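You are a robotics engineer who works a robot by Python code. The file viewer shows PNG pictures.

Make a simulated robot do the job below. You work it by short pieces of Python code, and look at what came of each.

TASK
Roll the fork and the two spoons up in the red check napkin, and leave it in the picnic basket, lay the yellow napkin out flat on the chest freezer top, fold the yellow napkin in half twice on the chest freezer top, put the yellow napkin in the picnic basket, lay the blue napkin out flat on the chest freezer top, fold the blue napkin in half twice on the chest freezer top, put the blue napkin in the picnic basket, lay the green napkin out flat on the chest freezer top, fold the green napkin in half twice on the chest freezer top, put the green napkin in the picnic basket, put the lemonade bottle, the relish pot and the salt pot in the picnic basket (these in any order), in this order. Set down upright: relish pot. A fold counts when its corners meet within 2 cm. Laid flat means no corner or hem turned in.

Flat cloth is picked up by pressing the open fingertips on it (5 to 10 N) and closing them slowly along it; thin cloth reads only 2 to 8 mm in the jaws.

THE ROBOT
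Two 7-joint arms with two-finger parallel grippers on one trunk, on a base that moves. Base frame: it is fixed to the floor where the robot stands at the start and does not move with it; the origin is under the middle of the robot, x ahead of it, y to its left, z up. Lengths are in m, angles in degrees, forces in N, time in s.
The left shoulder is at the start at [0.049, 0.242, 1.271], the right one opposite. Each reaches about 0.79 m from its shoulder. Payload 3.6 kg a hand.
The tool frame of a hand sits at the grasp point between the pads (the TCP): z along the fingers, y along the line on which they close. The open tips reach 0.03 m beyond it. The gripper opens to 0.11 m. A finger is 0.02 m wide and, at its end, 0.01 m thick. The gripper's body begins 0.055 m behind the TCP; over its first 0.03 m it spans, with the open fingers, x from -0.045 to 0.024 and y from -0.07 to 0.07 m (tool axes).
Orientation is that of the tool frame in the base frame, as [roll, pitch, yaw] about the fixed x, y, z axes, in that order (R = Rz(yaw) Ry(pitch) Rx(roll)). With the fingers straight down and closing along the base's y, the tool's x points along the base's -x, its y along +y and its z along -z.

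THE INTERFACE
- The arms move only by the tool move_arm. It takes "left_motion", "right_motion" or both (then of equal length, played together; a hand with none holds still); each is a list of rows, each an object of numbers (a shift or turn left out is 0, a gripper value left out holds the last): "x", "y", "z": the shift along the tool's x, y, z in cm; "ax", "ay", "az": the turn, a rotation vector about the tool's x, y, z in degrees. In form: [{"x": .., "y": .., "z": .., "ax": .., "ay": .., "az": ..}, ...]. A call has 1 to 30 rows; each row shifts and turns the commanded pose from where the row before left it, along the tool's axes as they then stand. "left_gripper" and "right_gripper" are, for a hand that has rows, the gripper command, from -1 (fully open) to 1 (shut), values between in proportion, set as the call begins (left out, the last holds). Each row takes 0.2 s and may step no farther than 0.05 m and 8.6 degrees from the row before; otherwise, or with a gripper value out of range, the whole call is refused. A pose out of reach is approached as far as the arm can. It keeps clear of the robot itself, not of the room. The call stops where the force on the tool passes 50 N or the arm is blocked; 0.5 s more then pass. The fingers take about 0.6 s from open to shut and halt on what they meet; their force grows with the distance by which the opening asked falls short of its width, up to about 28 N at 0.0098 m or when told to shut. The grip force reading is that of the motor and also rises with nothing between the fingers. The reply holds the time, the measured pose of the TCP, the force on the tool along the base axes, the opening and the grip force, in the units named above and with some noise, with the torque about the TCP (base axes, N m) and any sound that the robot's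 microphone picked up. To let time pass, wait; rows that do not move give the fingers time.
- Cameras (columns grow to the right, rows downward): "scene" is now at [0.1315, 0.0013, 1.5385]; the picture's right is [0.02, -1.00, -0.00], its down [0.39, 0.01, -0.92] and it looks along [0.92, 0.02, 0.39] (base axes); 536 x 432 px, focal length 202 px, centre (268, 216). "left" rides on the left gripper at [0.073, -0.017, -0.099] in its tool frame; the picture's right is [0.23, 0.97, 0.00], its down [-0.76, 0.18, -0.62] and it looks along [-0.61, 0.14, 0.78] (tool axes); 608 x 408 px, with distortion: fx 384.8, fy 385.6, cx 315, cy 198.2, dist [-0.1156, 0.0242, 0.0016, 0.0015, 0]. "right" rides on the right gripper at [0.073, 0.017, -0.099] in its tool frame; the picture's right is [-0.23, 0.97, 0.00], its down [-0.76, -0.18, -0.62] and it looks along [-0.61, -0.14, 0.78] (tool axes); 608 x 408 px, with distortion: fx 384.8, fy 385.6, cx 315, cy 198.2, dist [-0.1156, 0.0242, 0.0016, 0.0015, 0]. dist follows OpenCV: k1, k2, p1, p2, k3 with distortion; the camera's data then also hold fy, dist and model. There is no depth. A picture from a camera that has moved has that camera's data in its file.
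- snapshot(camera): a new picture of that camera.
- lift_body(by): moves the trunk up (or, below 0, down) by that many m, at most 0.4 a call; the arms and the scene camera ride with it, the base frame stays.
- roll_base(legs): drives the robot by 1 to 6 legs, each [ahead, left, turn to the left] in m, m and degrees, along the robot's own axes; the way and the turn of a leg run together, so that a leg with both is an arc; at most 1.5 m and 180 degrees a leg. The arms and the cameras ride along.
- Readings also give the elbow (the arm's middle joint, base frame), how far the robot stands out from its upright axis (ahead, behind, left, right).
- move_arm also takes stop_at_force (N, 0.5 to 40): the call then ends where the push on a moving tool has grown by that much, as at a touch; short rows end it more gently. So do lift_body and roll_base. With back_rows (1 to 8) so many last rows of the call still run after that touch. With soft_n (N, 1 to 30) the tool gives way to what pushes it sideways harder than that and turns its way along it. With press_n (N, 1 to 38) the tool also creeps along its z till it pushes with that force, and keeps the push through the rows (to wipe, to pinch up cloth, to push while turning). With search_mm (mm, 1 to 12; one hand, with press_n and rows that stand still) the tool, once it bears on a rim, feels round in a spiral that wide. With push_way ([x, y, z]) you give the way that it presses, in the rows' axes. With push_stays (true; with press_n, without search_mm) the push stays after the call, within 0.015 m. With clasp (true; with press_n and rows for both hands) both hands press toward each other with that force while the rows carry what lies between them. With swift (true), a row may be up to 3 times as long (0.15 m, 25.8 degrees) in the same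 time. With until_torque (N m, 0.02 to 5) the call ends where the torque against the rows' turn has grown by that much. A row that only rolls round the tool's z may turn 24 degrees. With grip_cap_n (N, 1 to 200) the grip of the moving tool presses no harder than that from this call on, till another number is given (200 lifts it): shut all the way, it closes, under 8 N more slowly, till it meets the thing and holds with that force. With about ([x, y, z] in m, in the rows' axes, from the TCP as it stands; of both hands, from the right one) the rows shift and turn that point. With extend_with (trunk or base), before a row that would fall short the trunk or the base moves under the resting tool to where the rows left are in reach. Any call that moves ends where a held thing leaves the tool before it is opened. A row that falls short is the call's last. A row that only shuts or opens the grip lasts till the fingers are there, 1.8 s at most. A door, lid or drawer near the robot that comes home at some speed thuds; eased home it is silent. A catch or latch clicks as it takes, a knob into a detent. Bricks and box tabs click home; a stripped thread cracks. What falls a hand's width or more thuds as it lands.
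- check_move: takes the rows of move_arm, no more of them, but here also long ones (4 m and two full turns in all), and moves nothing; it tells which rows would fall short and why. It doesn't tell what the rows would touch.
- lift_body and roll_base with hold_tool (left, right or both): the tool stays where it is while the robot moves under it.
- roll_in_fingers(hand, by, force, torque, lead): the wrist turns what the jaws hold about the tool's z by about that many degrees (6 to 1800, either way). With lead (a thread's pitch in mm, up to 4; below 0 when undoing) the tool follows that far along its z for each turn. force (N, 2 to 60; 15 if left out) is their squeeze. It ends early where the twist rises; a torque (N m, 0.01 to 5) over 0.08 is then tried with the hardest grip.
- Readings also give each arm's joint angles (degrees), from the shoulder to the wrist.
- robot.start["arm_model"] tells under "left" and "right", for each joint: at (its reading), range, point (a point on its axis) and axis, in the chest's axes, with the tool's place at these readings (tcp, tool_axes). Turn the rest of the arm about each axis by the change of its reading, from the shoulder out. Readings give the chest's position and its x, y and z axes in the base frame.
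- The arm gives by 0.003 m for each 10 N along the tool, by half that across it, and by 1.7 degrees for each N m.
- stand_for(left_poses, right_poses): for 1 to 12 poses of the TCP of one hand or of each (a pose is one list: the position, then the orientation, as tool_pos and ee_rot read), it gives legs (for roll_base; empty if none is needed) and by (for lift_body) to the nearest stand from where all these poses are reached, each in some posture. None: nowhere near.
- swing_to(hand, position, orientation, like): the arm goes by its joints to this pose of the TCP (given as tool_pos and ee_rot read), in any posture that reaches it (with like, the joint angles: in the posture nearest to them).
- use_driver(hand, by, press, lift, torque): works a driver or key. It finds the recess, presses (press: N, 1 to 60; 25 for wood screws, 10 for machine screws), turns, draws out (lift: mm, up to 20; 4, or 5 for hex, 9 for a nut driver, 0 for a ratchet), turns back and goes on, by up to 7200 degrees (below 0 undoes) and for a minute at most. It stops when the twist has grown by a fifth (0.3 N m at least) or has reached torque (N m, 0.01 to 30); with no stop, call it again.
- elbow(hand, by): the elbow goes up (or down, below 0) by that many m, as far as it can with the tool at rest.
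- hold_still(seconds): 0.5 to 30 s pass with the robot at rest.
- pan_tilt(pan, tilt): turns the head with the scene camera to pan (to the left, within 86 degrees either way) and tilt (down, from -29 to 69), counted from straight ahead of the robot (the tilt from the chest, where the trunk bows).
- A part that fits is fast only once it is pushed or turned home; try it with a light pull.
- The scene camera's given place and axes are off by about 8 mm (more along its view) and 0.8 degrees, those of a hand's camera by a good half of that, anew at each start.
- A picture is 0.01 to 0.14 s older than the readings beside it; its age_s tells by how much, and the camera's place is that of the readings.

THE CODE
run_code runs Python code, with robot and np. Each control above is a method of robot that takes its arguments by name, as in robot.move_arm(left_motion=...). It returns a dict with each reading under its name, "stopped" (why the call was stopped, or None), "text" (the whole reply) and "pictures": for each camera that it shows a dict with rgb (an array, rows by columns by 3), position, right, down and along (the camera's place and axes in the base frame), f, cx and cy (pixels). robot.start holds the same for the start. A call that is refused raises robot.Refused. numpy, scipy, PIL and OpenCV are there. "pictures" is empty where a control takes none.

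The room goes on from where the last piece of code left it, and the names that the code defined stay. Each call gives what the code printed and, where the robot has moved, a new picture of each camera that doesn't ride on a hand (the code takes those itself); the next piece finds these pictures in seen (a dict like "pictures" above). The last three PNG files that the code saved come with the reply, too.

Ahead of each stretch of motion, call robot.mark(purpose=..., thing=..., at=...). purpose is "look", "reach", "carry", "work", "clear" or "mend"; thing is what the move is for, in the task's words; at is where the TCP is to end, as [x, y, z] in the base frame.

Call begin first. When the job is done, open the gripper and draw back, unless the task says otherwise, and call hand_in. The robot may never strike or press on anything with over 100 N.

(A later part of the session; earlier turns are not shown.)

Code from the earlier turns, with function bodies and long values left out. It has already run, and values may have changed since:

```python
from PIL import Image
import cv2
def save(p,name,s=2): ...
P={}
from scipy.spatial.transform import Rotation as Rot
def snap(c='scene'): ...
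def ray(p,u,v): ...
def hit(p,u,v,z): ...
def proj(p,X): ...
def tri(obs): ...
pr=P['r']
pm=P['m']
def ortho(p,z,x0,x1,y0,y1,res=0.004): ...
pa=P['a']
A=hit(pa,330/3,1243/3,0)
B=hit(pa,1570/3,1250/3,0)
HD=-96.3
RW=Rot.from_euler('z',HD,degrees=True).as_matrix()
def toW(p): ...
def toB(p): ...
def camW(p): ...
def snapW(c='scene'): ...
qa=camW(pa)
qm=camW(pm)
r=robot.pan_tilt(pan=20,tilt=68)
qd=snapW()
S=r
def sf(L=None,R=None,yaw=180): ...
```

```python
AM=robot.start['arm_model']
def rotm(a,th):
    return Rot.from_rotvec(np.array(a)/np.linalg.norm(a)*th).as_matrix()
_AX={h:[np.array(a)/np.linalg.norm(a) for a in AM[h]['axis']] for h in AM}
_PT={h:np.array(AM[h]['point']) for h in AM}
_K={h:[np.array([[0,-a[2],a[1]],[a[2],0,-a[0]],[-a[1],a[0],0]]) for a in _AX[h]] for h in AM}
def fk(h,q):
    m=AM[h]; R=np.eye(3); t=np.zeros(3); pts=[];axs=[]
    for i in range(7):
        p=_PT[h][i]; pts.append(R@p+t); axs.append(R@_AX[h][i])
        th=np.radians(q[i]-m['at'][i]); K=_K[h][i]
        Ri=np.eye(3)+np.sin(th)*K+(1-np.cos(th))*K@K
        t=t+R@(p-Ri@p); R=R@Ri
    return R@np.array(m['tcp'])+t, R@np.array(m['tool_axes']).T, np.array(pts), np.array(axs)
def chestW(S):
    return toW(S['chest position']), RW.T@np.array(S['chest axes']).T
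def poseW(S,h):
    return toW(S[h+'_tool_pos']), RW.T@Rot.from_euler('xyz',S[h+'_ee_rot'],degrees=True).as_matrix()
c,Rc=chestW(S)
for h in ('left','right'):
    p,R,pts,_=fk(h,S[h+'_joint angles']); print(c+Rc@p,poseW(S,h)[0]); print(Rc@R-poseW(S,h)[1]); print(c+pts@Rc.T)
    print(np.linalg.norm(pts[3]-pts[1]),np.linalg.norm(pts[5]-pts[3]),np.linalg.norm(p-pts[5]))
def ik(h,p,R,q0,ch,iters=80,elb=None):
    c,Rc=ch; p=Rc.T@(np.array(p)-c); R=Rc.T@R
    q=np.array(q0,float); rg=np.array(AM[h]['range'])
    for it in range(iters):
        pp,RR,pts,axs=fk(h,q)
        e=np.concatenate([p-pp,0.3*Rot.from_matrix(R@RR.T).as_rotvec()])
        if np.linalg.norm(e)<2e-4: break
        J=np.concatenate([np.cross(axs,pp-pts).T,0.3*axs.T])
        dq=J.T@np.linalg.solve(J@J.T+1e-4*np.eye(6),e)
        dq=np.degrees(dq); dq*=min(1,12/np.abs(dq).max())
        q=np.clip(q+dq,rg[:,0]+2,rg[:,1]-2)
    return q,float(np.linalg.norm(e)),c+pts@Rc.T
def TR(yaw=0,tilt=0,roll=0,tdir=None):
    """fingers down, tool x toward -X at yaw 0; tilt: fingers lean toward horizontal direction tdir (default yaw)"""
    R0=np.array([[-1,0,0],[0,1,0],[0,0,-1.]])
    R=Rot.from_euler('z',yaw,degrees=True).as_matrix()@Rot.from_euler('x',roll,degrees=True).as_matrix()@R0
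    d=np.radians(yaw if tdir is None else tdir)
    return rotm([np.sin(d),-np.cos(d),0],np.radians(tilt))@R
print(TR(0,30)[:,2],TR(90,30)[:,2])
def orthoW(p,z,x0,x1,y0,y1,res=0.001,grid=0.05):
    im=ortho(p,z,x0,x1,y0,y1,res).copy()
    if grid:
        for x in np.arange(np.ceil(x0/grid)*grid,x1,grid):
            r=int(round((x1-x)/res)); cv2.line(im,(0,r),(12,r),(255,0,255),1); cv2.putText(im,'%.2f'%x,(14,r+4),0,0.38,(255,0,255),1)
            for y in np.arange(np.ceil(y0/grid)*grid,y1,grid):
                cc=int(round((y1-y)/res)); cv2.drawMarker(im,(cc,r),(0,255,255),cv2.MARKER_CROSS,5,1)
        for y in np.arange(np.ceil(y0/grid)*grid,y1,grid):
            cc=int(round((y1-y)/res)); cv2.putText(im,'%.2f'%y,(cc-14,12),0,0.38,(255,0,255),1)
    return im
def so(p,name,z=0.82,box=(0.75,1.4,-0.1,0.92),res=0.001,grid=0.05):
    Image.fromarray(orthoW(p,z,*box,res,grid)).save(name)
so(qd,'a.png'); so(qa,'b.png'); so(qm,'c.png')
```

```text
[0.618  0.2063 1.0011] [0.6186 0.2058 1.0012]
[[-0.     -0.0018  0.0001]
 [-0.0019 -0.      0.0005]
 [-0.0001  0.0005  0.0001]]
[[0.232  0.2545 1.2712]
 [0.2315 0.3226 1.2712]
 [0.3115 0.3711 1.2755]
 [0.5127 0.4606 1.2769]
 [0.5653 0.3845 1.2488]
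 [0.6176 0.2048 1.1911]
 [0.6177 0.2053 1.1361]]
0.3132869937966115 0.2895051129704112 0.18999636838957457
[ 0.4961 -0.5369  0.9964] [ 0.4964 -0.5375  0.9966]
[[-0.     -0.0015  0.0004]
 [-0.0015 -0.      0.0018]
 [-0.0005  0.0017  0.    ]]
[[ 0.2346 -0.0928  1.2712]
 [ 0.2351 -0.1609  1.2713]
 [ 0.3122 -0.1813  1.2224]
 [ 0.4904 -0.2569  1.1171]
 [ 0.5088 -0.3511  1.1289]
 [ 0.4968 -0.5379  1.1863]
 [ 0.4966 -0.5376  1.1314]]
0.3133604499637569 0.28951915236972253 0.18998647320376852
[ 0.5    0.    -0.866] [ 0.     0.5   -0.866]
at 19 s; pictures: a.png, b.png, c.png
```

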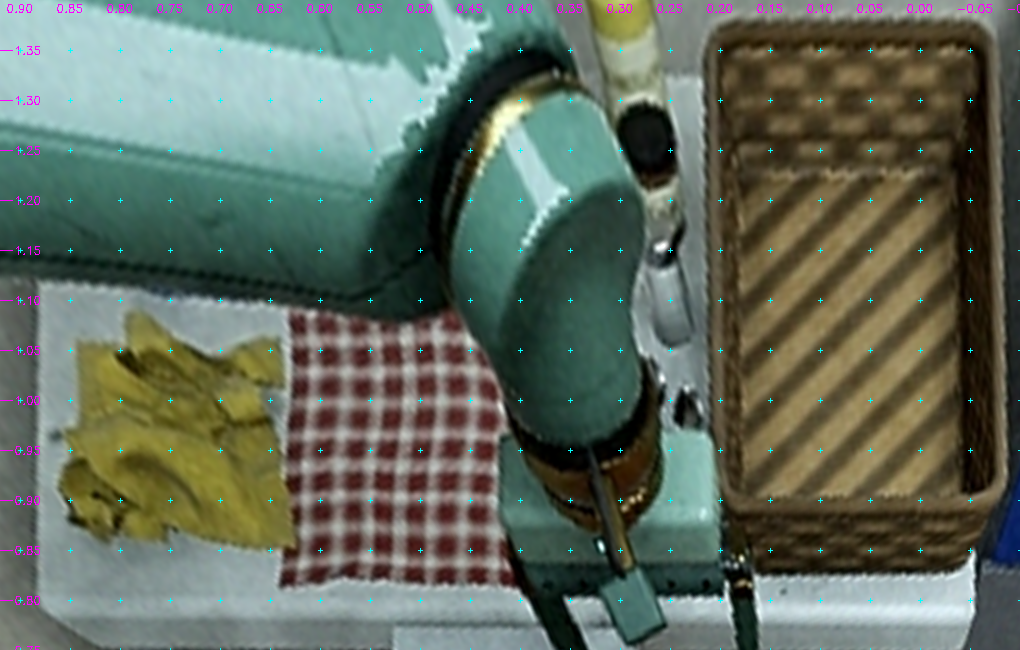

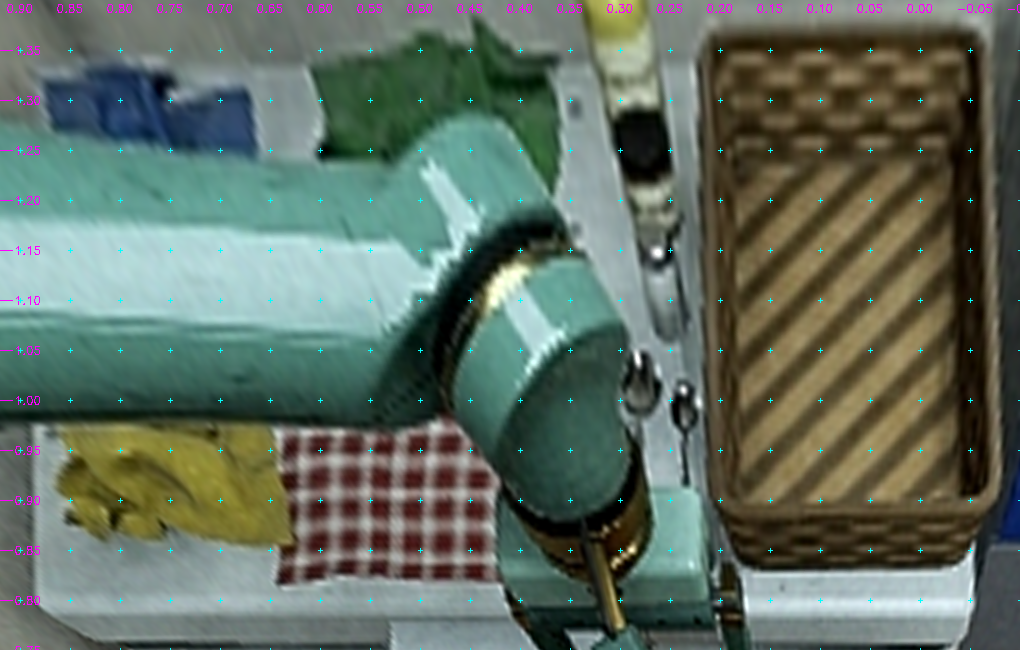

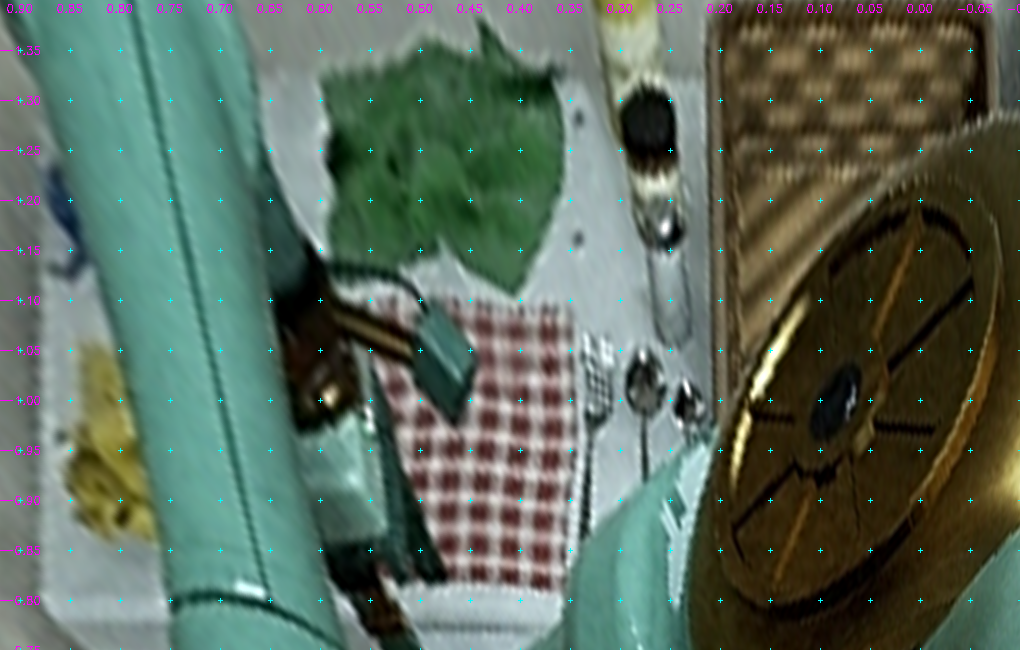

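```python
def upd(r):
    global S
    S=r
    return r
def st(r=None):
    r=r or S
    print('t',r['time'],'stopped',r['stopped'],'| base',toW(list(r['robot x, y, heading'][:2])+[0])[:2],round(r['robot x, y, heading'][2]-HD,1),'chest',chestW(r)[0],'pitch',round(float(np.degrees(np.arcsin(-chestW(r)[1][2,0]))),1),'out',r['stands out'])
    for h in ('left','right'):
        p,R=poseW(r,h)
        print(' ',h,p,'z',R[:,2].round(2),'y',R[:,1].round(2),'F',toW(r[h+'_contact_force']).round(1),'gap',r[h+'_finger_gap'],'g',r[h+'_grip_force'],'elb',toW(r[h+'_elbow']).round(2),'q',np.round(r[h+'_joint angles']).astype(int))
robot.mark(purpose="reach", thing="fork", at=list(map(float,toB([0.8,-0.3,1.0]))))
upd(robot.roll_base(legs=[[0.21,0.10,0],[0.09,0.115,0]])); st()
print(S['text'][:200])
upd(robot.pan_tilt(pan=15,tilt=52))
q1=snapW(); save(q1,'a.png',2)
l1=snapW('left'); save(l1,'b.png',2)
```

```text
t 23.4 stopped None | base [0.479  0.2967] 0.3 chest [0.5122 0.2977 1.2729] pitch 4.7 out [0.49, 0.31, 0.44, 0.69]
  left [0.9163 0.4236 1.0008] z [ 0.    0.01 -1.  ] y [-0.01  1.    0.01] F [-0.   0.2 -0.1] gap 0.11 g 0.0 elb [0.81 0.68 1.28] q [  98   31 -109  105 -118   87 -131]
  right [ 0.7959 -0.3198  0.9967] z [-0.01  0.   -1.  ] y [-0.01  1.    0.  ] F [ 0.2  0.  -0.2] gap 0.11 g 0.0 elb [ 0.79 -0.04  1.12] q [ 62  13  78  90  71 137  34]
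time: 23.4
left_tool_pos: [0.3205, -0.9573, 1.0008]
left_ee_rot: [179.6, 0.1, 84.4]
left_contact_force: [0.2, 0.0, -0.1]
left_torque: [-0.02, 0.01, -0.01]
left_finger_gap: 0.11
left_grip_force: 0.0
le
at 25 s; pictures: scene, a.png, b.png
```

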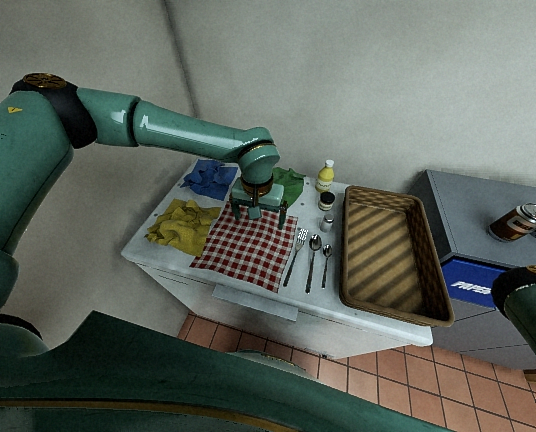

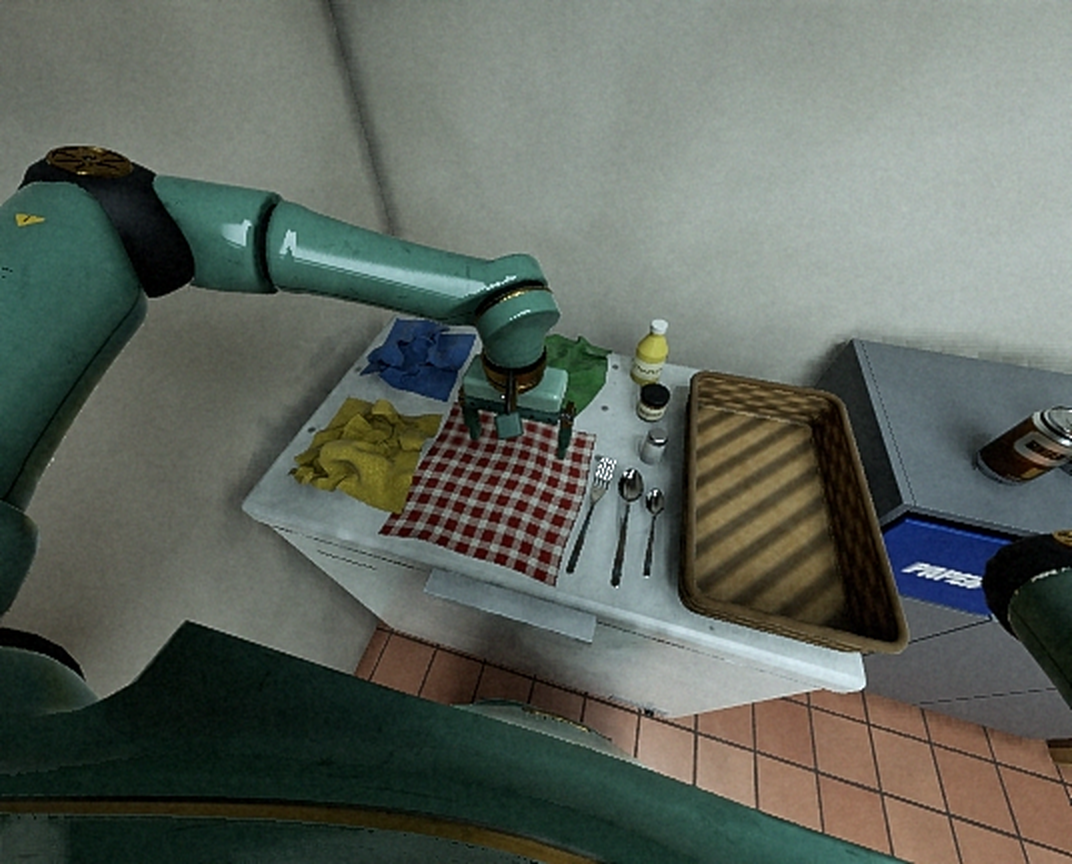

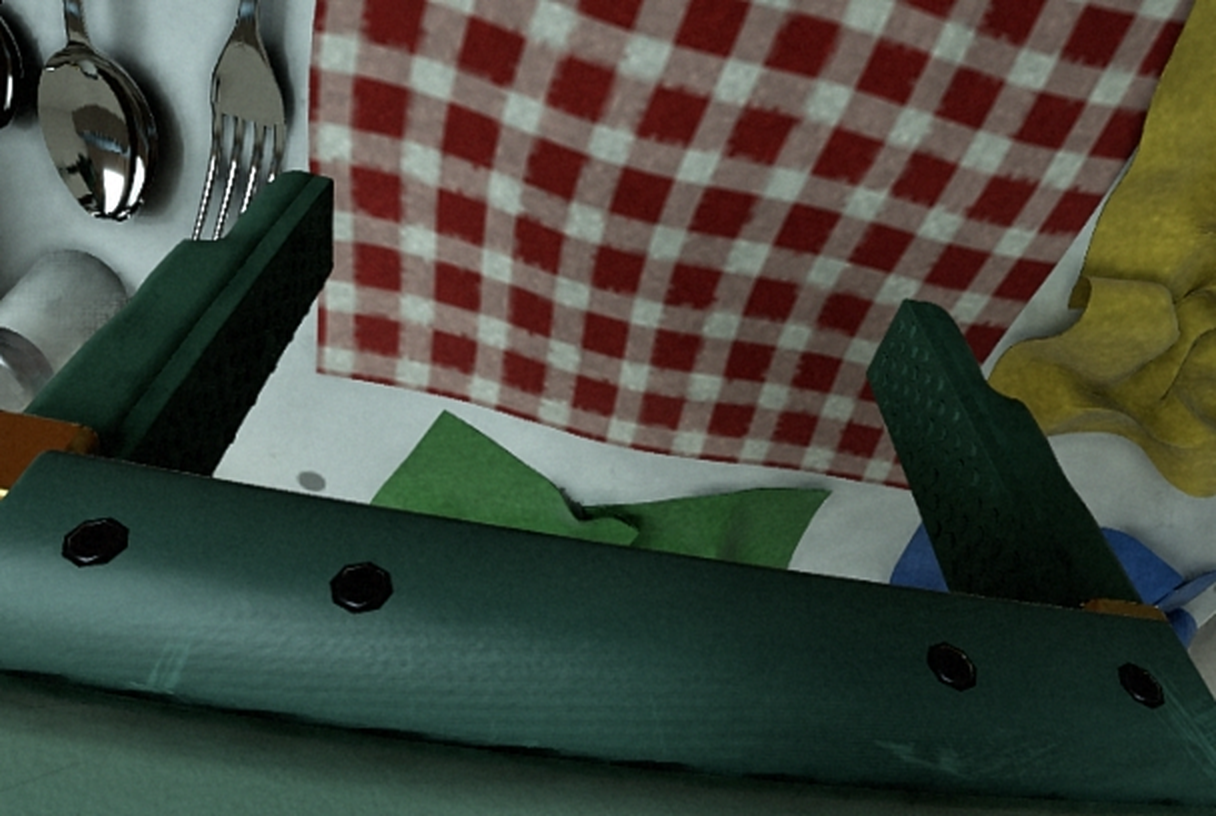

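```python
def snapA(c='scene',n=4):
    ps=[snapW(c) for _ in range(n)]
    q=dict(ps[-1]); q['rgb']=np.clip(np.mean([p['rgb'].astype(float) for p in ps],0),0,255).astype(np.uint8)
    q['position']=np.mean([p['position'] for p in ps],0)
    return q
q1=snapA(); l1=snapA('left')
so(q1,'a.png',box=(0.72,1.4,-0.1,0.92),res=0.0008); so(l1,'b.png',box=(0.85,1.2,0.15,0.8),res=0.0006)
print(tri([(q1,596/2,434/2),(l1,318/2,373/2)]))
print(tri([(q1,629/2,468/2),(l1,118/2,218/2)]))
```

```text
(array([1.03  , 0.3334, 0.8806]), [0.0002, 0.0002])
(array([0.9747, 0.2721, 0.8877]), [0.0013, 0.0013])
at 25 s; pictures: a.png, b.png
```

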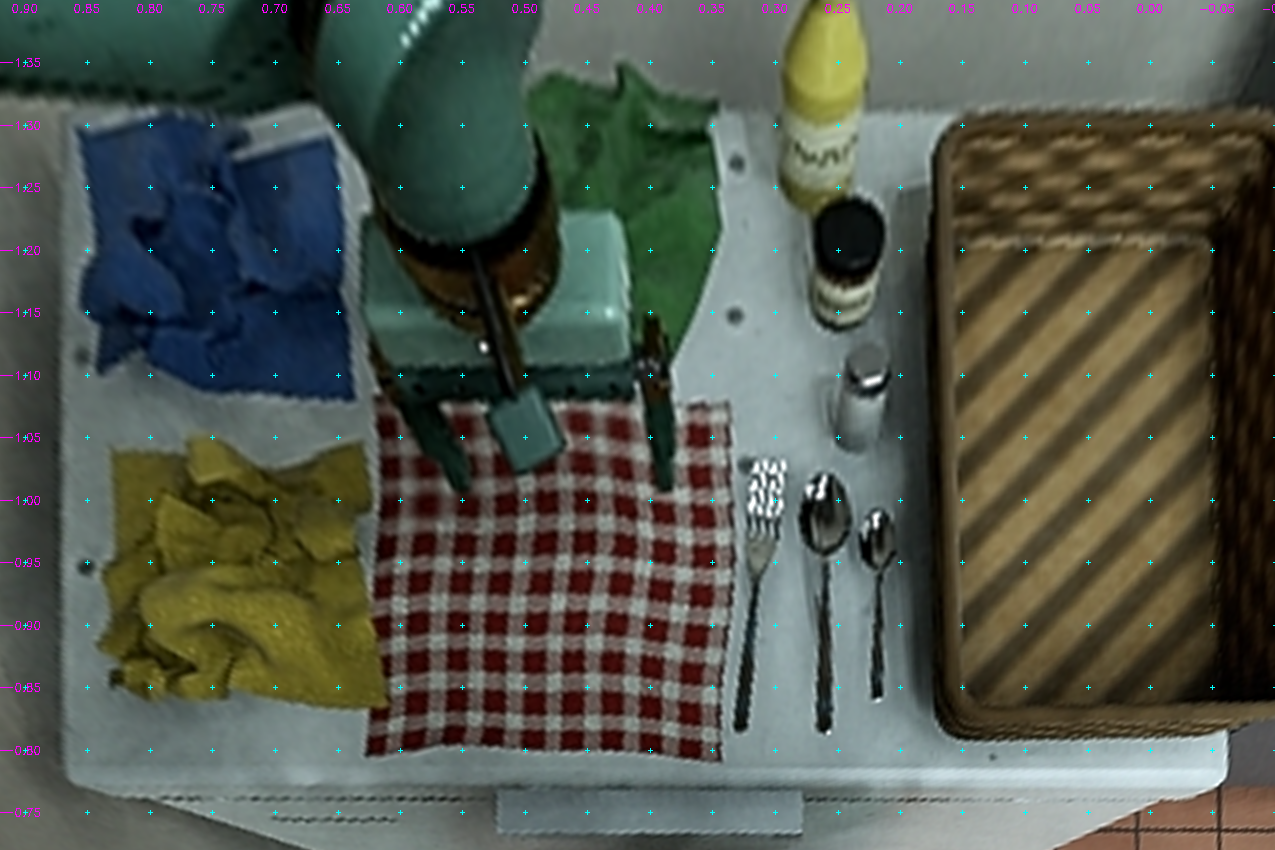

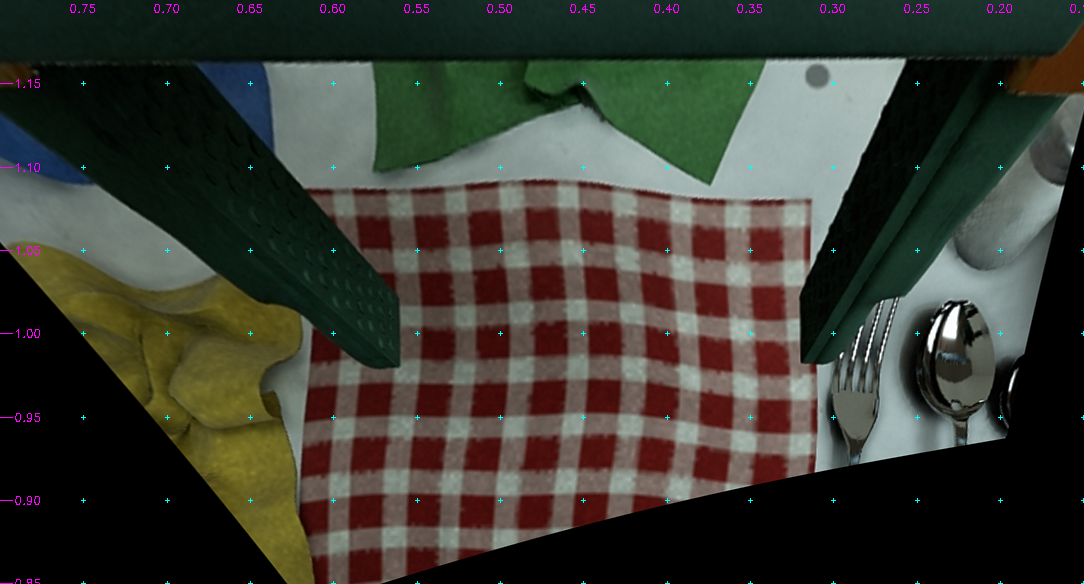

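```python
from scipy.interpolate import PchipInterpolator
from scipy.spatial.transform import Slerp
def cur(h): return poseW(S,h)
def ang(A,B): return np.degrees(np.linalg.norm(Rot.from_matrix(A.T@B).as_rotvec()))
def plan(W,step=0.04,astep=7.5,ease=True,start=None,lin=False):
    """W: {hand:[(p,R or None),...]} same count for both hands"""
    P_={};R_={}
    for h,w in W.items():
        p0,R0=(start or {}).get(h) or cur(h)
        ps=[np.array(p0,float)];Rs=[R0]
        for p,R in w:
            ps.append(ps[-1] if p is None else np.array(p,float)); Rs.append(Rs[-1] if R is None else R)
        P_[h]=np.array(ps);R_[h]=Rs
    n=len(next(iter(P_.values())))
    c=[max(max(np.linalg.norm(P_[h][i+1]-P_[h][i])/step,ang(R_[h][i],R_[h][i+1])/astep,1e-3) for h in W) for i in range(n-1)]
    s=np.concatenate([[0],np.cumsum(c)])
    ss=np.linspace(0,s[-1],600)
    fp={h:(PchipInterpolator(s,P_[h]) if (n>2 and not lin) else (lambda t,h=h:np.stack([np.interp(t,s,P_[h][:,k]) for k in range(3)],-1))) for h in W}
    fr={h:Slerp(s,Rot.from_matrix(np.array(R_[h]))) for h in W}
    d=np.zeros(len(ss)-1)
    for h in W:
        pp=fp[h](ss); rr=fr[h](ss)
        d=np.maximum(d,np.maximum(np.linalg.norm(np.diff(pp,axis=0),axis=1)/step,np.degrees((rr[:-1].inv()*rr[1:]).magnitude())/astep))
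    L=np.concatenate([[0],np.cumsum(d+1e-9)])
    N=int(np.ceil(L[-1]+(1.0 if ease and L[-1]>1.5 else 0))); N=max(N,1)
    w=np.ones(N)
    if ease and N>=3: w[0]=w[-1]=0.5
    t=np.clip(np.interp(np.concatenate([[0],np.cumsum(w)])/w.sum()*L[-1],L,ss),0,s[-1])
    rows={};poses={}
    for h in W:
        pp=fp[h](t); rr=fr[h](t).as_matrix(); rows[h]=[]; poses[h]=list(zip(pp,rr))
        for i in range(N):
            dp=rr[i].T@(pp[i+1]-pp[i])*100; dr=np.degrees(Rot.from_matrix(rr[i].T@rr[i+1]).as_rotvec())
            rows[h].append(dict(zip(('x','y','z','ax','ay','az'),[round(float(v),4) for v in (*dp,*dr)])))
    return rows,poses
def gcmd(gap): return float(np.clip(1-2*gap/0.11,-1,1))
def chk(W,**k):
    rows,_=plan(W,**k); n=len(next(iter(rows.values())))
    if n>30:
        k2=dict(k); k2['step']=k.get('step',0.04)*n/27; k2['astep']=k.get('astep',7.5)*n/27; rows,_=plan(W,**k2)
    t=robot.check_move(**{h+'_motion':r for h,r in rows.items()})['text']
    print('rows',n,'|',t); return t
def sim(W,**k):
    rows,poses=plan(W,**k)
    for h in W:
        q=np.array(S[h+'_joint angles']); worst=0
        for p,R in poses[h][1:]:
            q,e,pts=ik(h,p,R,q,chestW(S)); worst=max(worst,e)
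        print(h,'err',round(worst,4),'q',q.round(),'elb',pts[3].round(2))
def go(W,grip=None,step=0.04,astep=7.5,ease=True,start=None,lin=False,hold=0,quiet=False,**kw):
    rows,_=plan(W,step,astep,ease,start,lin)
    for h in rows: rows[h]+=[{'x':0.0}]*hold
    n=len(next(iter(rows.values())))
    for i in range(0,n,30):
        a={h+'_motion':r[i:i+30] for h,r in rows.items()}
        for h,g in (grip or {}).items(): a[h+'_gripper']=gcmd(g)
        upd(robot.move_arm(**a,**kw))
        if S['stopped']: break
    extra=[l for l in S['text'].split('\n') if not any(l.startswith(k) for k in ('time','left_','right_','trunk travel','robot x','stands out','chest ','head pan'))]
    if extra: print('  >>',extra)
    for h in W:
        tp=[p for p,_ in W[h] if p is not None]
        if tp and np.linalg.norm(cur(h)[0]-tp[-1])>0.004: print('  !!',h,'off by',cur(h)[0]-np.array(tp[-1]))
    if not quiet: st()
    return S
def mark(purpose,thing,at): robot.mark(purpose=purpose,thing=thing,at=[round(float(v),3) for v in toB(at)])
for z in (0.85,0.86,0.87):
    print(z,[hit(q1,u/2,v/2,z)[:2] for u,v in [(569,572),(606,458),(615,585),(629,468),(646,577),(655,487),(556,585),(379,532),(596,434)]])
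chk({'right':[((0.80,0.0,1.0),None),((0.86,0.30,0.97),TR(0))]})
sim({'right':[((0.80,0.0,1.0),None),((0.86,0.30,0.97),TR(0))]})
chk({'left':[((0.85,0.66,1.05),TR(-20))]}); sim({'left':[((0.85,0.66,1.05),TR(-20))]})
```

```text
0.85 [array([0.8053, 0.3265]), array([1.0088, 0.3089]), array([0.8049, 0.2622]), array([0.9993, 0.269 ]), array([0.8272, 0.2227]), array([0.9745, 0.2242]), array([0.7833, 0.3396]), array([0.7873, 0.6103]), array([1.0546, 0.3343])]
0.86 [array([0.8018, 0.3263]), array([1.0017, 0.309 ]), array([0.8014, 0.2632]), array([0.9923, 0.2699]), array([0.8233, 0.2244]), array([0.968 , 0.2259]), array([0.7801, 0.3393]), array([0.7841, 0.6052]), array([1.0467, 0.334 ])]
0.87 [array([0.7983, 0.3262]), array([0.9946, 0.3092]), array([0.7979, 0.2642]), array([0.9854, 0.2707]), array([0.8194, 0.2261]), array([0.9615, 0.2276]), array([0.777 , 0.3389]), array([0.7809, 0.6   ]), array([1.0388, 0.3337])]
rows 17 | right hand would fall short: row 9, 10, 11, 12, 13, 14, 15, 16, 17 (row 9: joint 2, 3 at its end (1 is at the shoulder); short by 0.031 m and 0.0 degrees; another posture of the arm reaches the last pose; with extend_with the robot looks for a place from which the rows are in reach)
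right err 0.3613 q [ 17. -21.  -8. 109.  29. 162.  84.] elb [0.62 0.17 0.99]
rows 8 | left hand would fall short: row 7, 8 (row 7: joint 3, 7 at its end (1 is at the shoulder); short by 0.004 m and 0.0 degrees; another posture of the arm reaches the last pose; with extend_with the robot looks for a place from which the rows are in reach)
left err 0.0524 q [ 138.   69. -145.  121. -109.   82. -170.] elb [0.63 0.83 1.34]
at 25 s; pictures: scene
```

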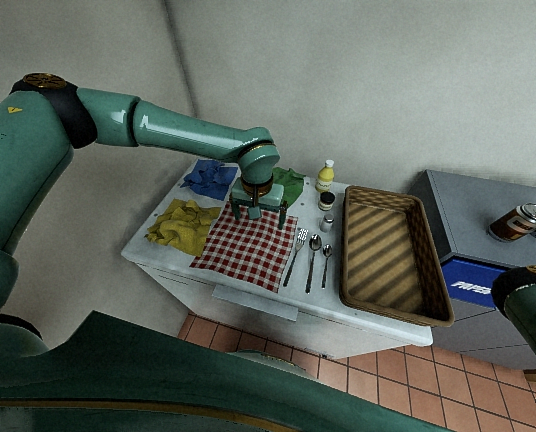

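```python
rng=np.random.default_rng(0)
def sols(h,p,R,ch=None,n=60):
    rg=np.array(AM[h]['range']); out=[]
    for _ in range(n):
        q,e,pts=ik(h,p,R,rng.uniform(rg[:,0],rg[:,1]),ch or chestW(S),iters=60)
        if e<1e-3: out.append((q,pts[3]))
    return sorted(out,key=lambda o:(np.sign(o[0][5]),o[1][2]))
for h,p,R in [('right',(0.88,0.30,0.89),TR(0)),('right',(0.85,0.40,0.89),TR(90)),('left',(0.85,0.58,0.89),TR(0)),('left',(0.85,0.58,0.89),TR(-90))]:
    print(h,p)
    for q,e in sols(h,p,R,n=50): print('  ',q.round().astype(int),e.round(2))
```

```text
right (0.88, 0.3, 0.89)
   [  27   -8  -39   90   68 -147  102] [0.67 0.12 1.  ]
   [  29   -6  -41   90   71 -146  104] [0.68 0.11 1.  ]
   [  39    3  -55   90   81 -136  110] [0.72 0.06 1.02]
   [  39    3  -56   90   81 -135  110] [0.72 0.06 1.02]
   [  75   11 -101   90   97  -90  111] [0.83 0.03 1.16]
   [  94    2 -127   90  106  -63  106] [0.85 0.07 1.25]
   [  97    0 -130   90  108  -59  104] [0.85 0.08 1.26]
   [ 107  -11 -145   90  121  -40   94] [0.83 0.13 1.31]
   [ 20 -19 -26  90 111 147 148] [0.64 0.17 1.  ]
   [ 20 -19 -26  90 110 147 148] [0.63 0.17 1.  ]
   [ 20 -20 -25  90 110 146 147] [0.63 0.17 1.  ]
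   [ 20 -20 -25  90 109 146 147] [0.63 0.17 1.  ]
   [  40    4  -56   90  161  135 -170] [0.73 0.06 1.02]
   [  58   11  -80   90 -162  111 -140] [0.79 0.03 1.09]
   [  58   11  -80   90 -162  111 -140] [0.79 0.03 1.09]
   [  58   11  -80   90 -162  111 -140] [0.79 0.03 1.09]
   [  73   11  -99   90 -140   93 -124] [0.82 0.03 1.15]
   [ 100   -3 -134   90  -97   53 -106] [0.84 0.09 1.28]
   [ 103   -6 -139   90  -90   47 -106] [0.84 0.11 1.29]
right (0.85, 0.4, 0.89)
   [  31  -18  -48   77   61 -137   16] [0.68 0.17 1.02]
   [  37  -14  -57   77   70 -133   21] [0.71 0.15 1.03]
   [  43  -10  -64   77   76 -129   24] [0.73 0.14 1.04]
   [  62   -6  -88   77   91 -106   27] [0.79 0.12 1.11]
   [  97  -18 -132   77  120  -58   15] [0.82 0.18 1.26]
   [ 100  -21 -136   77  124  -53   12] [0.82 0.19 1.28]
   [  59   -6  -84   77 -162  110  136] [0.78 0.12 1.1 ]
   [  59   -6  -84   77 -162  110  136] [0.78 0.12 1.1 ]
   [  59   -6  -84   77 -162  110  136] [0.78 0.12 1.1 ]
   [  59   -6  -84   77 -162  110  136] [0.78 0.12 1.1 ]
   [  71   -6  -98   77 -141   95  149] [0.81 0.12 1.14]
   [  79   -8 -109   77 -126   84  156] [0.82 0.13 1.18]
   [  90  -13 -122   77 -107   69  163] [0.83 0.15 1.23]
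left (0.85, 0.58, 0.89)
   [  10   15   -4  114   88 -161   81] [0.58 0.62 0.97]
   [  10   17   -5  114   88 -158   81] [0.58 0.63 0.98]
   [  19   42  -29  114   89 -127   82] [0.61 0.74 1.04]
   [  19   42  -29  114   89 -127   82] [0.61 0.74 1.04]
   [  39   56  -59  114   89 -103   83] [0.65 0.78 1.12]
   [ 44  57 -65 114  89 -99  83] [0.66 0.79 1.13]
   [  75   59 -103  114   89  -80   83] [0.7  0.79 1.2 ]
   [  81   58 -111  114   89  -75   83] [0.71 0.79 1.22]
   [ 13 -12  17 114  92 162  85] [0.6  0.48 0.97]
   [ 13 -13  17 114  92 162  84] [0.6  0.48 0.97]
   [ 11  23 -10 114 144 151 137] [0.59 0.66 0.99]
   [  31   52  -48  114 -162  110 -169] [0.64 0.77 1.09]
   [  33   53  -50  114 -160  109 -167] [0.64 0.78 1.1 ]
   [  50   59  -73  114 -148   95 -154] [0.67 0.79 1.15]
   [  60   60  -85  114 -143   89 -149] [0.68 0.79 1.17]
   [  77   59 -106  114 -135   78 -141] [0.7  0.79 1.21]
   [  80   58 -110  114 -133   76 -140] [0.71 0.79 1.22]
   [  83   58 -113  114 -132   74 -138] [0.71 0.79 1.22]
   [  87   57 -119  114 -130   71 -136] [0.72 0.79 1.23]
   [ 106   46 -145  114 -118   51 -124] [0.76 0.75 1.29]
left (0.85, 0.58, 0.89)
   [  10   14   -3  114   88 -162   -9] [0.58 0.61 0.97]
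   [  14   33  -19  114   89 -138   -8] [0.6  0.7  1.01]
   [  21   45  -34  114   89 -122   -8] [0.62 0.75 1.06]
   [ 54  59 -78 114  89 -93  -7] [0.67 0.79 1.16]
   [  94   54 -128  114   89  -65   -7] [0.73 0.78 1.25]
   [ 106   46 -145  114   89  -51   -7] [0.76 0.75 1.29]
   [ 106   46 -145  114   89  -51   -7] [0.76 0.75 1.29]
   [ 10  14  -3 114 123 162  26] [0.58 0.61 0.97]
   [ 13 -13  17 114  92 161  -5] [0.6  0.48 0.97]
   [ 16 -21  24 114  91 151  -6] [0.61 0.44 0.99]
   [ 16 -21  24 114  91 151  -6] [0.61 0.44 0.99]
   [ 13  32 -18 114 162 139  65] [0.6  0.7  1.01]
   [ 13  32 -18 114 162 139  65] [0.6  0.7  1.01]
   [  31   52  -48  114 -162  110  101] [0.64 0.77 1.09]
   [  31   52  -48  114 -162  110  101] [0.64 0.77 1.09]
   [  31   52  -48  114 -162  110  101] [0.64 0.77 1.09]
   [  31   52  -48  114 -162  110  101] [0.64 0.77 1.09]
   [  31   52  -48  114 -162  110  101] [0.64 0.77 1.09]
   [  31   52  -48  114 -162  110  101] [0.64 0.77 1.09]
   [  31   52  -48  114 -162  110  101] [0.64 0.77 1.09]
   [  31   52  -48  114 -162  110  101] [0.64 0.77 1.09]
   [  37   55  -56  114 -157  105  106] [0.64 0.78 1.11]
   [  53   59  -77  114 -146   93  117] [0.67 0.79 1.16]
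   [  55   59  -80  114 -145   92  118] [0.67 0.79 1.16]
   [ 106   46 -145  114 -118   51  146] [0.76 0.75 1.29]
at 25 s; pictures: none, as the robot has not moved
```

```python
def eul(R): return [float(v) for v in Rot.from_matrix(RW@R).as_euler('xyz',degrees=True)]
def swing(h,p,R,q0):
    q,e,pts=ik(h,p,R,q0,chestW(S)); print('like',q.round(),e,pts[3])
    upd(robot.swing_to(hand=h,position=[float(v) for v in toB(p)],orientation=eul(R),like=[float(v) for v in q])); st()
pL=(0.92,0.58,1.02)
mark('reach','red check napkin',pL)
try:
    swing('left',pL,TR(-90),[80,45,-105,108,89,-90,-7])
    pR=(0.87,0.30,0.98)
    mark('reach','fork',pR)
    swing('right',pR,TR(-5),[75,11,-95,90,97,-100,111])
except robot.Refused as e: print('refused',e)
```

```text
like [ 93.  57. -99. 109. 115. -96.  -9.] 5.621699786610754e-07 [0.7221 0.785  1.2614]
t 29.6 stopped None | base [0.4789 0.2964] 0.3 chest [0.5117 0.2967 1.2729] pitch 4.7 out [0.51, 0.31, 0.55, 0.69]
  left [0.9205 0.5792 1.0199] z [-0.  0. -1.] y [ 1.  0. -0.] F [0.8 0.2 0.2] gap 0.11 g 0.1 elb [0.72 0.78 1.26] q [  93   56 -100  108  115  -96   -9]
  right [ 0.7954 -0.3207  0.9963] z [-0.  0. -1.] y [-0.01  1.    0.  ] F [-0.   0.1 -0.5] gap 0.11 g 0.0 elb [ 0.79 -0.04  1.12] q [ 62  13  78  90  71 137  34]
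like [  81.   13.  -94.  101.  108. -104.  126.] 1.099255118900056e-06 [0.8351 0.014  1.1976]
t 32.4 stopped stopped (right hand): the arm was blocked (forearm on something outside); the commanded pose is now the measured one | base [0.4789 0.2964] 0.3 chest [0.5113 0.2974 1.2725] pitch 4.7 out [0.54, 0.31, 0.55, 0.46]
  left [0.9204 0.5798 1.0191] z [-0.  0. -1.] y [ 1.  0. -0.] F [ 0.1 -0.2 -0.3] gap 0.11 g 0.0 elb [0.72 0.78 1.26] q [  93   56 -100  108  115  -96   -9]
  right [ 0.9812 -0.0984  1.1012] z [ 0.49 -0.47  0.73] y [-0.4   0.62  0.67] F [1.5 2.4 1.5] gap 0.11 g 0.0 elb [0.6  0.02 0.97] q [11  7  5 88 22 63 11]
at 32 s; pictures: scene
```

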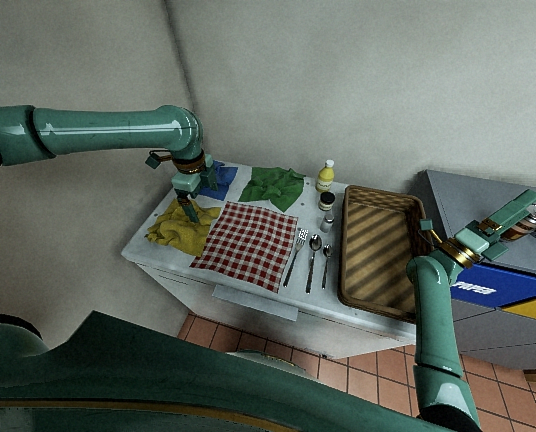

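```python
print(S['text'][-400:])
q2=snapA()
a=np.concatenate([q1['rgb'][150:360,300:480],q2['rgb'][150:360,300:480]],1)
Image.fromarray(a).resize((1440,840),Image.LANCZOS).save('a.png')
c,Rc=chestW(S)
q0=np.array(S['right_joint angles'])
def showpath(h,qa,qb,n=10):
    c,Rc=chestW(S)
    for t in np.linspace(0,1,n+1):
        p,R,pts,_=fk(h,qa+(np.array(qb)-qa)*t); print(round(t,1),'tcp',(c+Rc@p).round(2),'z',(Rc@R)[:,2].round(1),'wrist',(c+Rc@pts[5]).round(2),'elb',(c+Rc@pts[3]).round(2))
showpath('right',q0,[81,13,-94,101,108,-104,126])
```

```text
[-0.386, 0.377]
robot x, y, heading: [0.2421, -0.5085, -96.0]
stands out: [0.54, 0.31, 0.55, 0.46]
chest position: [0.2395, -0.5408, 1.2725]
chest axes: [[-0.0999, -0.9916, -0.0818], [0.995, -0.1002, -0.0004], [-0.0078, -0.0815, 0.9966]]
head pan, tilt: [15.1, 52.1]
stops so far: 1
stopped (right hand): the arm was blocked (forearm on something outside); the commanded pose is now the measured one
0.0 tcp [ 0.98 -0.1   1.1 ] z [ 0.5 -0.5  0.7] wrist [ 0.89 -0.01  0.96] elb [0.6  0.02 0.97]
0.1 tcp [ 1.05 -0.01  1.14] z [ 0.7 -0.3  0.7] wrist [0.92 0.04 1.01] elb [0.63 0.02 0.98]
0.2 tcp [1.09 0.09 1.17] z [ 0.8 -0.   0.6] wrist [0.94 0.09 1.05] elb [0.67 0.02 0.99]
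0.3 tcp [1.1 0.2 1.2] z [0.8 0.3 0.5] wrist [0.95 0.14 1.09] elb [0.7  0.02 1.01]
0.4 tcp [1.08 0.3  1.2 ] z [0.7 0.6 0.4] wrist [0.95 0.19 1.13] elb [0.73 0.02 1.03]
0.5 tcp [1.03 0.38 1.19] z [0.5 0.8 0.2] wrist [0.94 0.22 1.16] elb [0.75 0.02 1.05]
0.6 tcp [0.98 0.44 1.15] z [ 0.3  0.9 -0.1] wrist [0.92 0.26 1.17] elb [0.78 0.02 1.08]
0.7 tcp [0.93 0.45 1.1 ] z [ 0.1  0.9 -0.4] wrist [0.9  0.28 1.18] elb [0.8  0.02 1.11]
0.8 tcp [0.89 0.43 1.04] z [ 0.   0.7 -0.7] wrist [0.89 0.3  1.18] elb [0.81 0.02 1.13]
0.9 tcp [0.87 0.37 1.  ] z [-0.   0.4 -0.9] wrist [0.87 0.31 1.18] elb [0.83 0.02 1.16]
1.0 tcp [0.87 0.3  0.98] z [ 0. -0. -1.] wrist [0.87 0.3  1.17] elb [0.83 0.02 1.2 ]
at 32 s; pictures: a.png
```

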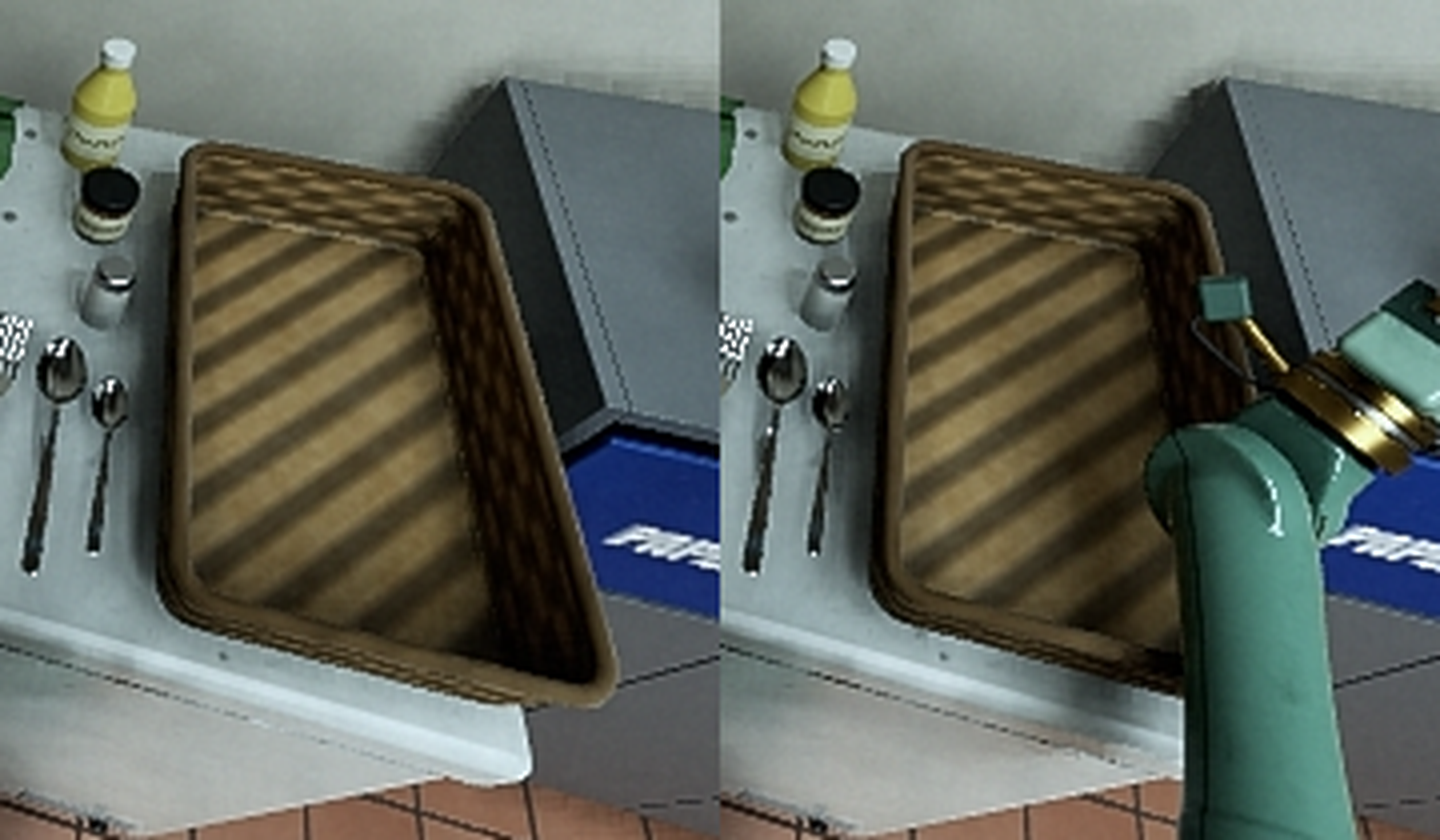

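```python
def jpath(h,qa,qb,n=8,t0=0,t1=1):
    c,Rc=chestW(S); out=[]
    for t in np.linspace(t0,t1,n+1)[1:]:
        p,R,pts,_=fk(h,np.array(qa)+(np.array(qb)-np.array(qa))*t); out.append((c+Rc@p,Rc@R))
    return out
qb=np.array([60,12,-60,95,60,20,60.])
showpath('right',q0,qb,5)
p0,R0=cur('right')
w=[(p0+[0,0,0.04],R0)]+jpath('right',q0,qb,5)[1:]
chk({'right':w}); sim({'right':w})
mark('mend','picnic basket',w[-1][0])
go({'right':w})
```

```text
0.0 tcp [ 0.98 -0.1   1.1 ] z [ 0.5 -0.5  0.7] wrist [ 0.89 -0.01  0.96] elb [0.6  0.02 0.97]
0.2 tcp [ 1.04 -0.    1.17] z [ 0.6 -0.3  0.8] wrist [0.93 0.06 1.03] elb [0.65 0.02 0.98]
0.4 tcp [1.07 0.1  1.24] z [ 0.6 -0.1  0.8] wrist [0.95 0.12 1.09] elb [0.69 0.02 1.01]
0.6 tcp [1.06 0.21 1.29] z [0.6 0.2 0.8] wrist [0.95 0.18 1.14] elb [0.73 0.02 1.03]
0.8 tcp [1.03 0.31 1.32] z [0.5 0.5 0.8] wrist [0.94 0.23 1.17] elb [0.77 0.02 1.07]
1.0 tcp [0.99 0.4  1.31] z [0.3 0.7 0.6] wrist [0.92 0.26 1.19] elb [0.8  0.02 1.11]
rows 18 | every row is in reach
right err 0.0 q [ 57.  10. -56.  95.  52.  16.  67.] elb [0.79 0.03 1.09]
  >> ["right joints allow a turn about the tool's z of: [130.0, -340.0]", 'stops so far: 1']
t 37.1 stopped None | base [0.4789 0.2964] 0.3 chest [0.5113 0.2971 1.2725] pitch 4.7 out [0.55, 0.31, 0.55, 0.34]
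  left [0.9206 0.5796 1.0193] z [-0.  0. -1.] y [ 1.  0. -0.] F [ 0.  -0.2 -0.4] gap 0.11 g 0.0 elb [0.72 0.78 1.26] q [  93   56 -100  108  115  -96   -9]
  right [0.9873 0.3986 1.311 ] z [0.34 0.71 0.61] y [-0.48 -0.43  0.76] F [0.7 1.6 0.8] gap 0.11 g 0.1 elb [0.79 0.03 1.09] q [ 57  10 -56  95  51  16  67]
at 37 s; pictures: scene
```

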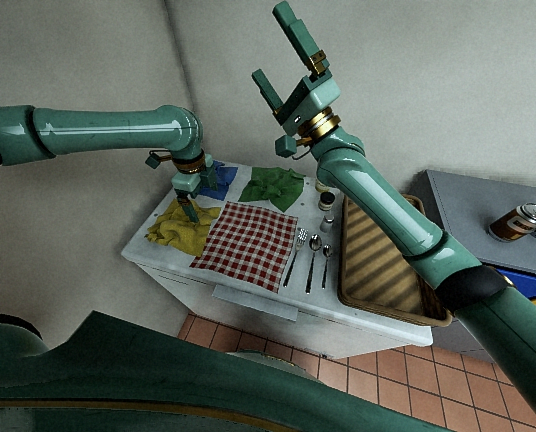

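```python
q0=np.array(S['right_joint angles']); 
qb,e,_=ik('right',(0.87,0.30,0.98),TR(-5),[81,13,-94,101,108,-104,126],chestW(S))
showpath('right',q0,qb,6)
w=jpath('right',q0,qb,14)
t=chk({'right':w}); sim({'right':w})
if 'every row' in t:
    mark('reach','fork',w[-1][0])
    go({'right':w},grip={'right':0.04})
    r1=snapA('right'); save(r1,'a.png',2)
```

```text
0.0 tcp [0.99 0.4  1.31] z [0.3 0.7 0.6] wrist [0.92 0.26 1.19] elb [0.79 0.03 1.09]
0.2 tcp [0.97 0.45 1.25] z [0.3 0.9 0.3] wrist [0.91 0.28 1.2 ] elb [0.8  0.03 1.11]
0.3 tcp [0.94 0.48 1.18] z [ 0.2  1.  -0.1] wrist [0.9  0.29 1.2 ] elb [0.81 0.02 1.13]
0.5 tcp [0.91 0.47 1.11] z [ 0.1  0.9 -0.4] wrist [0.89 0.3  1.19] elb [0.82 0.02 1.14]
0.7 tcp [0.89 0.43 1.05] z [ 0.   0.7 -0.7] wrist [0.88 0.3  1.19] elb [0.82 0.02 1.16]
0.8 tcp [0.87 0.37 1.  ] z [-0.   0.4 -0.9] wrist [0.87 0.3  1.18] elb [0.83 0.02 1.18]
1.0 tcp [0.87 0.3  0.98] z [ 0.  0. -1.] wrist [0.87 0.3  1.17] elb [0.83 0.01 1.2 ]
rows 19 | every row is in reach
right err 0.0 q [  91.   12. -105.  101.  110.  -90.  122.] elb [0.84 0.02 1.25]
  >> ["right joints allow a turn about the tool's z of: [80.0, -320.0]", 'stops so far: 1']
t 41.4 stopped None | base [0.4789 0.2964] 0.3 chest [0.5114 0.297  1.2724] pitch 4.7 out [0.51, 0.31, 0.55, 0.34]
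  left [0.9205 0.5796 1.0193] z [-0.  0. -1.] y [ 1.  0. -0.] F [ 0.1  0.  -0.2] gap 0.11 g 0.0 elb [0.72 0.78 1.26] q [  93   56 -100  108  115  -96   -9]
  right [0.8696 0.2997 0.9797] z [ 0.    0.01 -1.  ] y [0.08 1.   0.01] F [-0.2  0.2 -0.3] gap 0.0399 g 0.1 elb [0.84 0.02 1.25] q [  92   12 -106  101  110  -88  121]
at 41 s; pictures: scene, a.png
```

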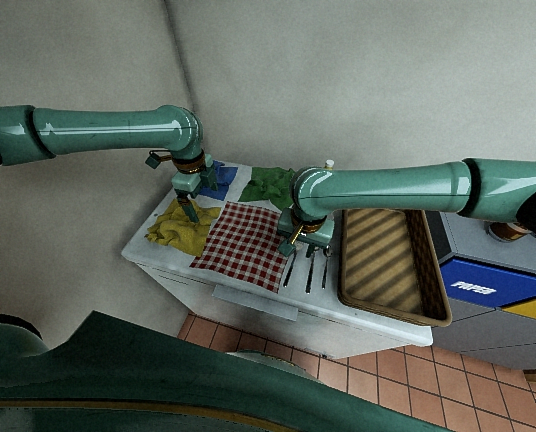

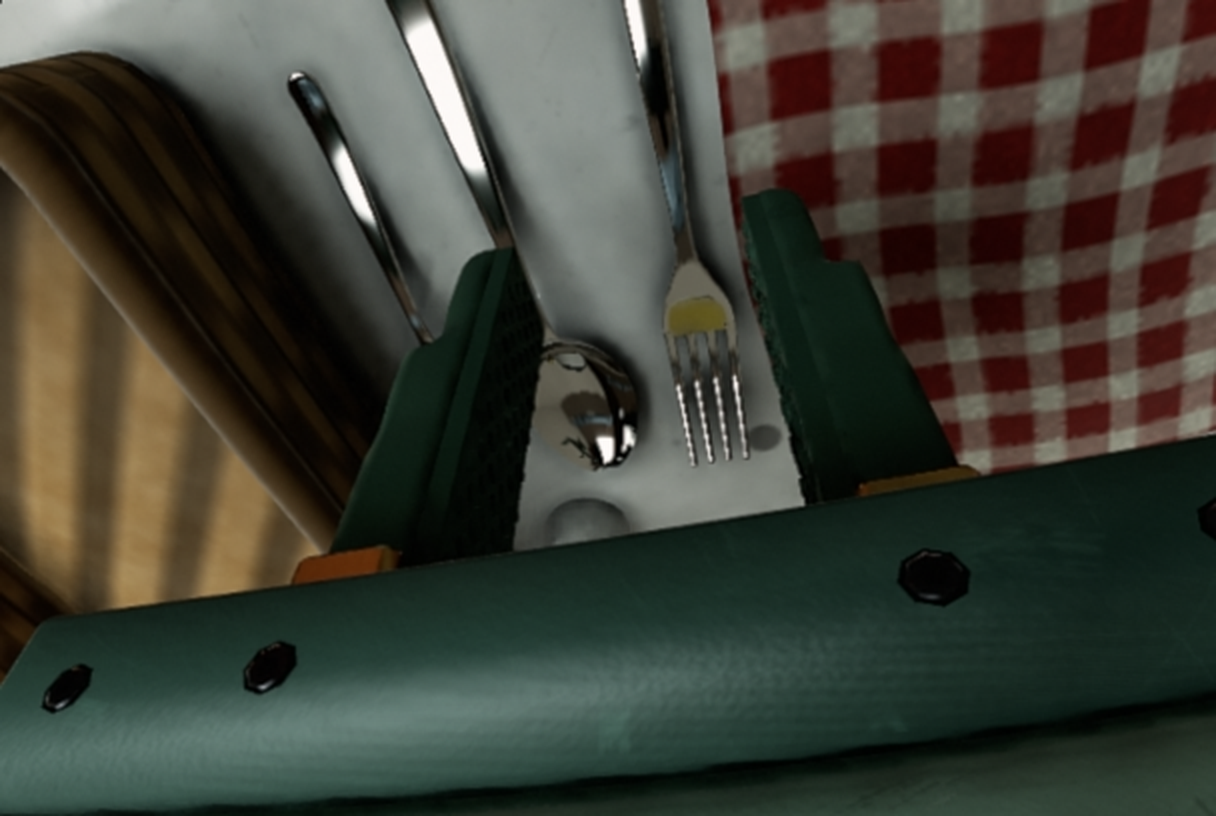

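```python
l2=snapA('left'); save(l2,'a.png',2)
print(tri([(l1,118/2,218/2),(r1,608/2,468/2)]))
print(tri([(l1,252/2,122/2),(r1,698/2,331/2)]))
def ncc(p,q,z,box):
    a=ortho(p,z,*box,0.001).astype(float)[...,1]; b=ortho(q,z,*box,0.001).astype(np.float32)[...,1]
    a=a.astype(np.float32)
    m=12; res=cv2.matchTemplate(b,a[m:-m,m:-m],cv2.TM_CCOEFF_NORMED); _,v,_,loc=cv2.minMaxLoc(res)
    return round(v,3),(loc[1]-m,loc[0]-m)
for z in np.arange(0.83,0.885,0.005):
    print(round(z,3),ncc(l1,r1,z,(0.92,1.02,0.365,0.45)),ncc(l1,l2,z,(0.92,1.0,0.37,0.48)),ncc(q2,l1,z,(0.92,1.04,0.36,0.52)))
```

```text
(array([0.9975, 0.2507, 0.8555]), [0.0011, 0.0011])
(array([0.9542, 0.2993, 0.8451]), [0.0008, 0.0008])
0.83 (0.925, (-2, -10)) (0.727, (9, -12)) (0.842, (1, 12))
0.835 (0.922, (-1, -8)) (0.905, (9, 12)) (0.889, (0, 12))
0.84 (0.916, (0, -6)) (0.916, (7, 8)) (0.929, (0, 12))
0.845 (0.918, (1, -4)) (0.917, (6, 4)) (0.954, (-1, 12))
0.85 (0.923, (2, -3)) (0.922, (5, -1)) (0.95, (-1, 12))
0.855 (0.929, (3, -1)) (0.915, (3, -6)) (0.95, (-2, 11))
0.86 (0.932, (4, 1)) (0.917, (2, -10)) (0.929, (-2, 10))
0.865 (0.926, (5, 3)) (0.827, (3, 12)) (0.901, (-3, 10))
0.87 (0.919, (7, 5)) (0.837, (2, 8)) (0.862, (-3, 9))
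0.875 (0.911, (8, 6)) (0.829, (0, 2)) (0.814, (-3, 9))
0.88 (0.91, (9, 8)) (0.834, (-1, -3)) (0.751, (-3, 8))
0.885 (0.908, (10, 10)) (0.833, (-3, -8)) (0.675, (-3, 8))
at 41 s; pictures: a.png
```

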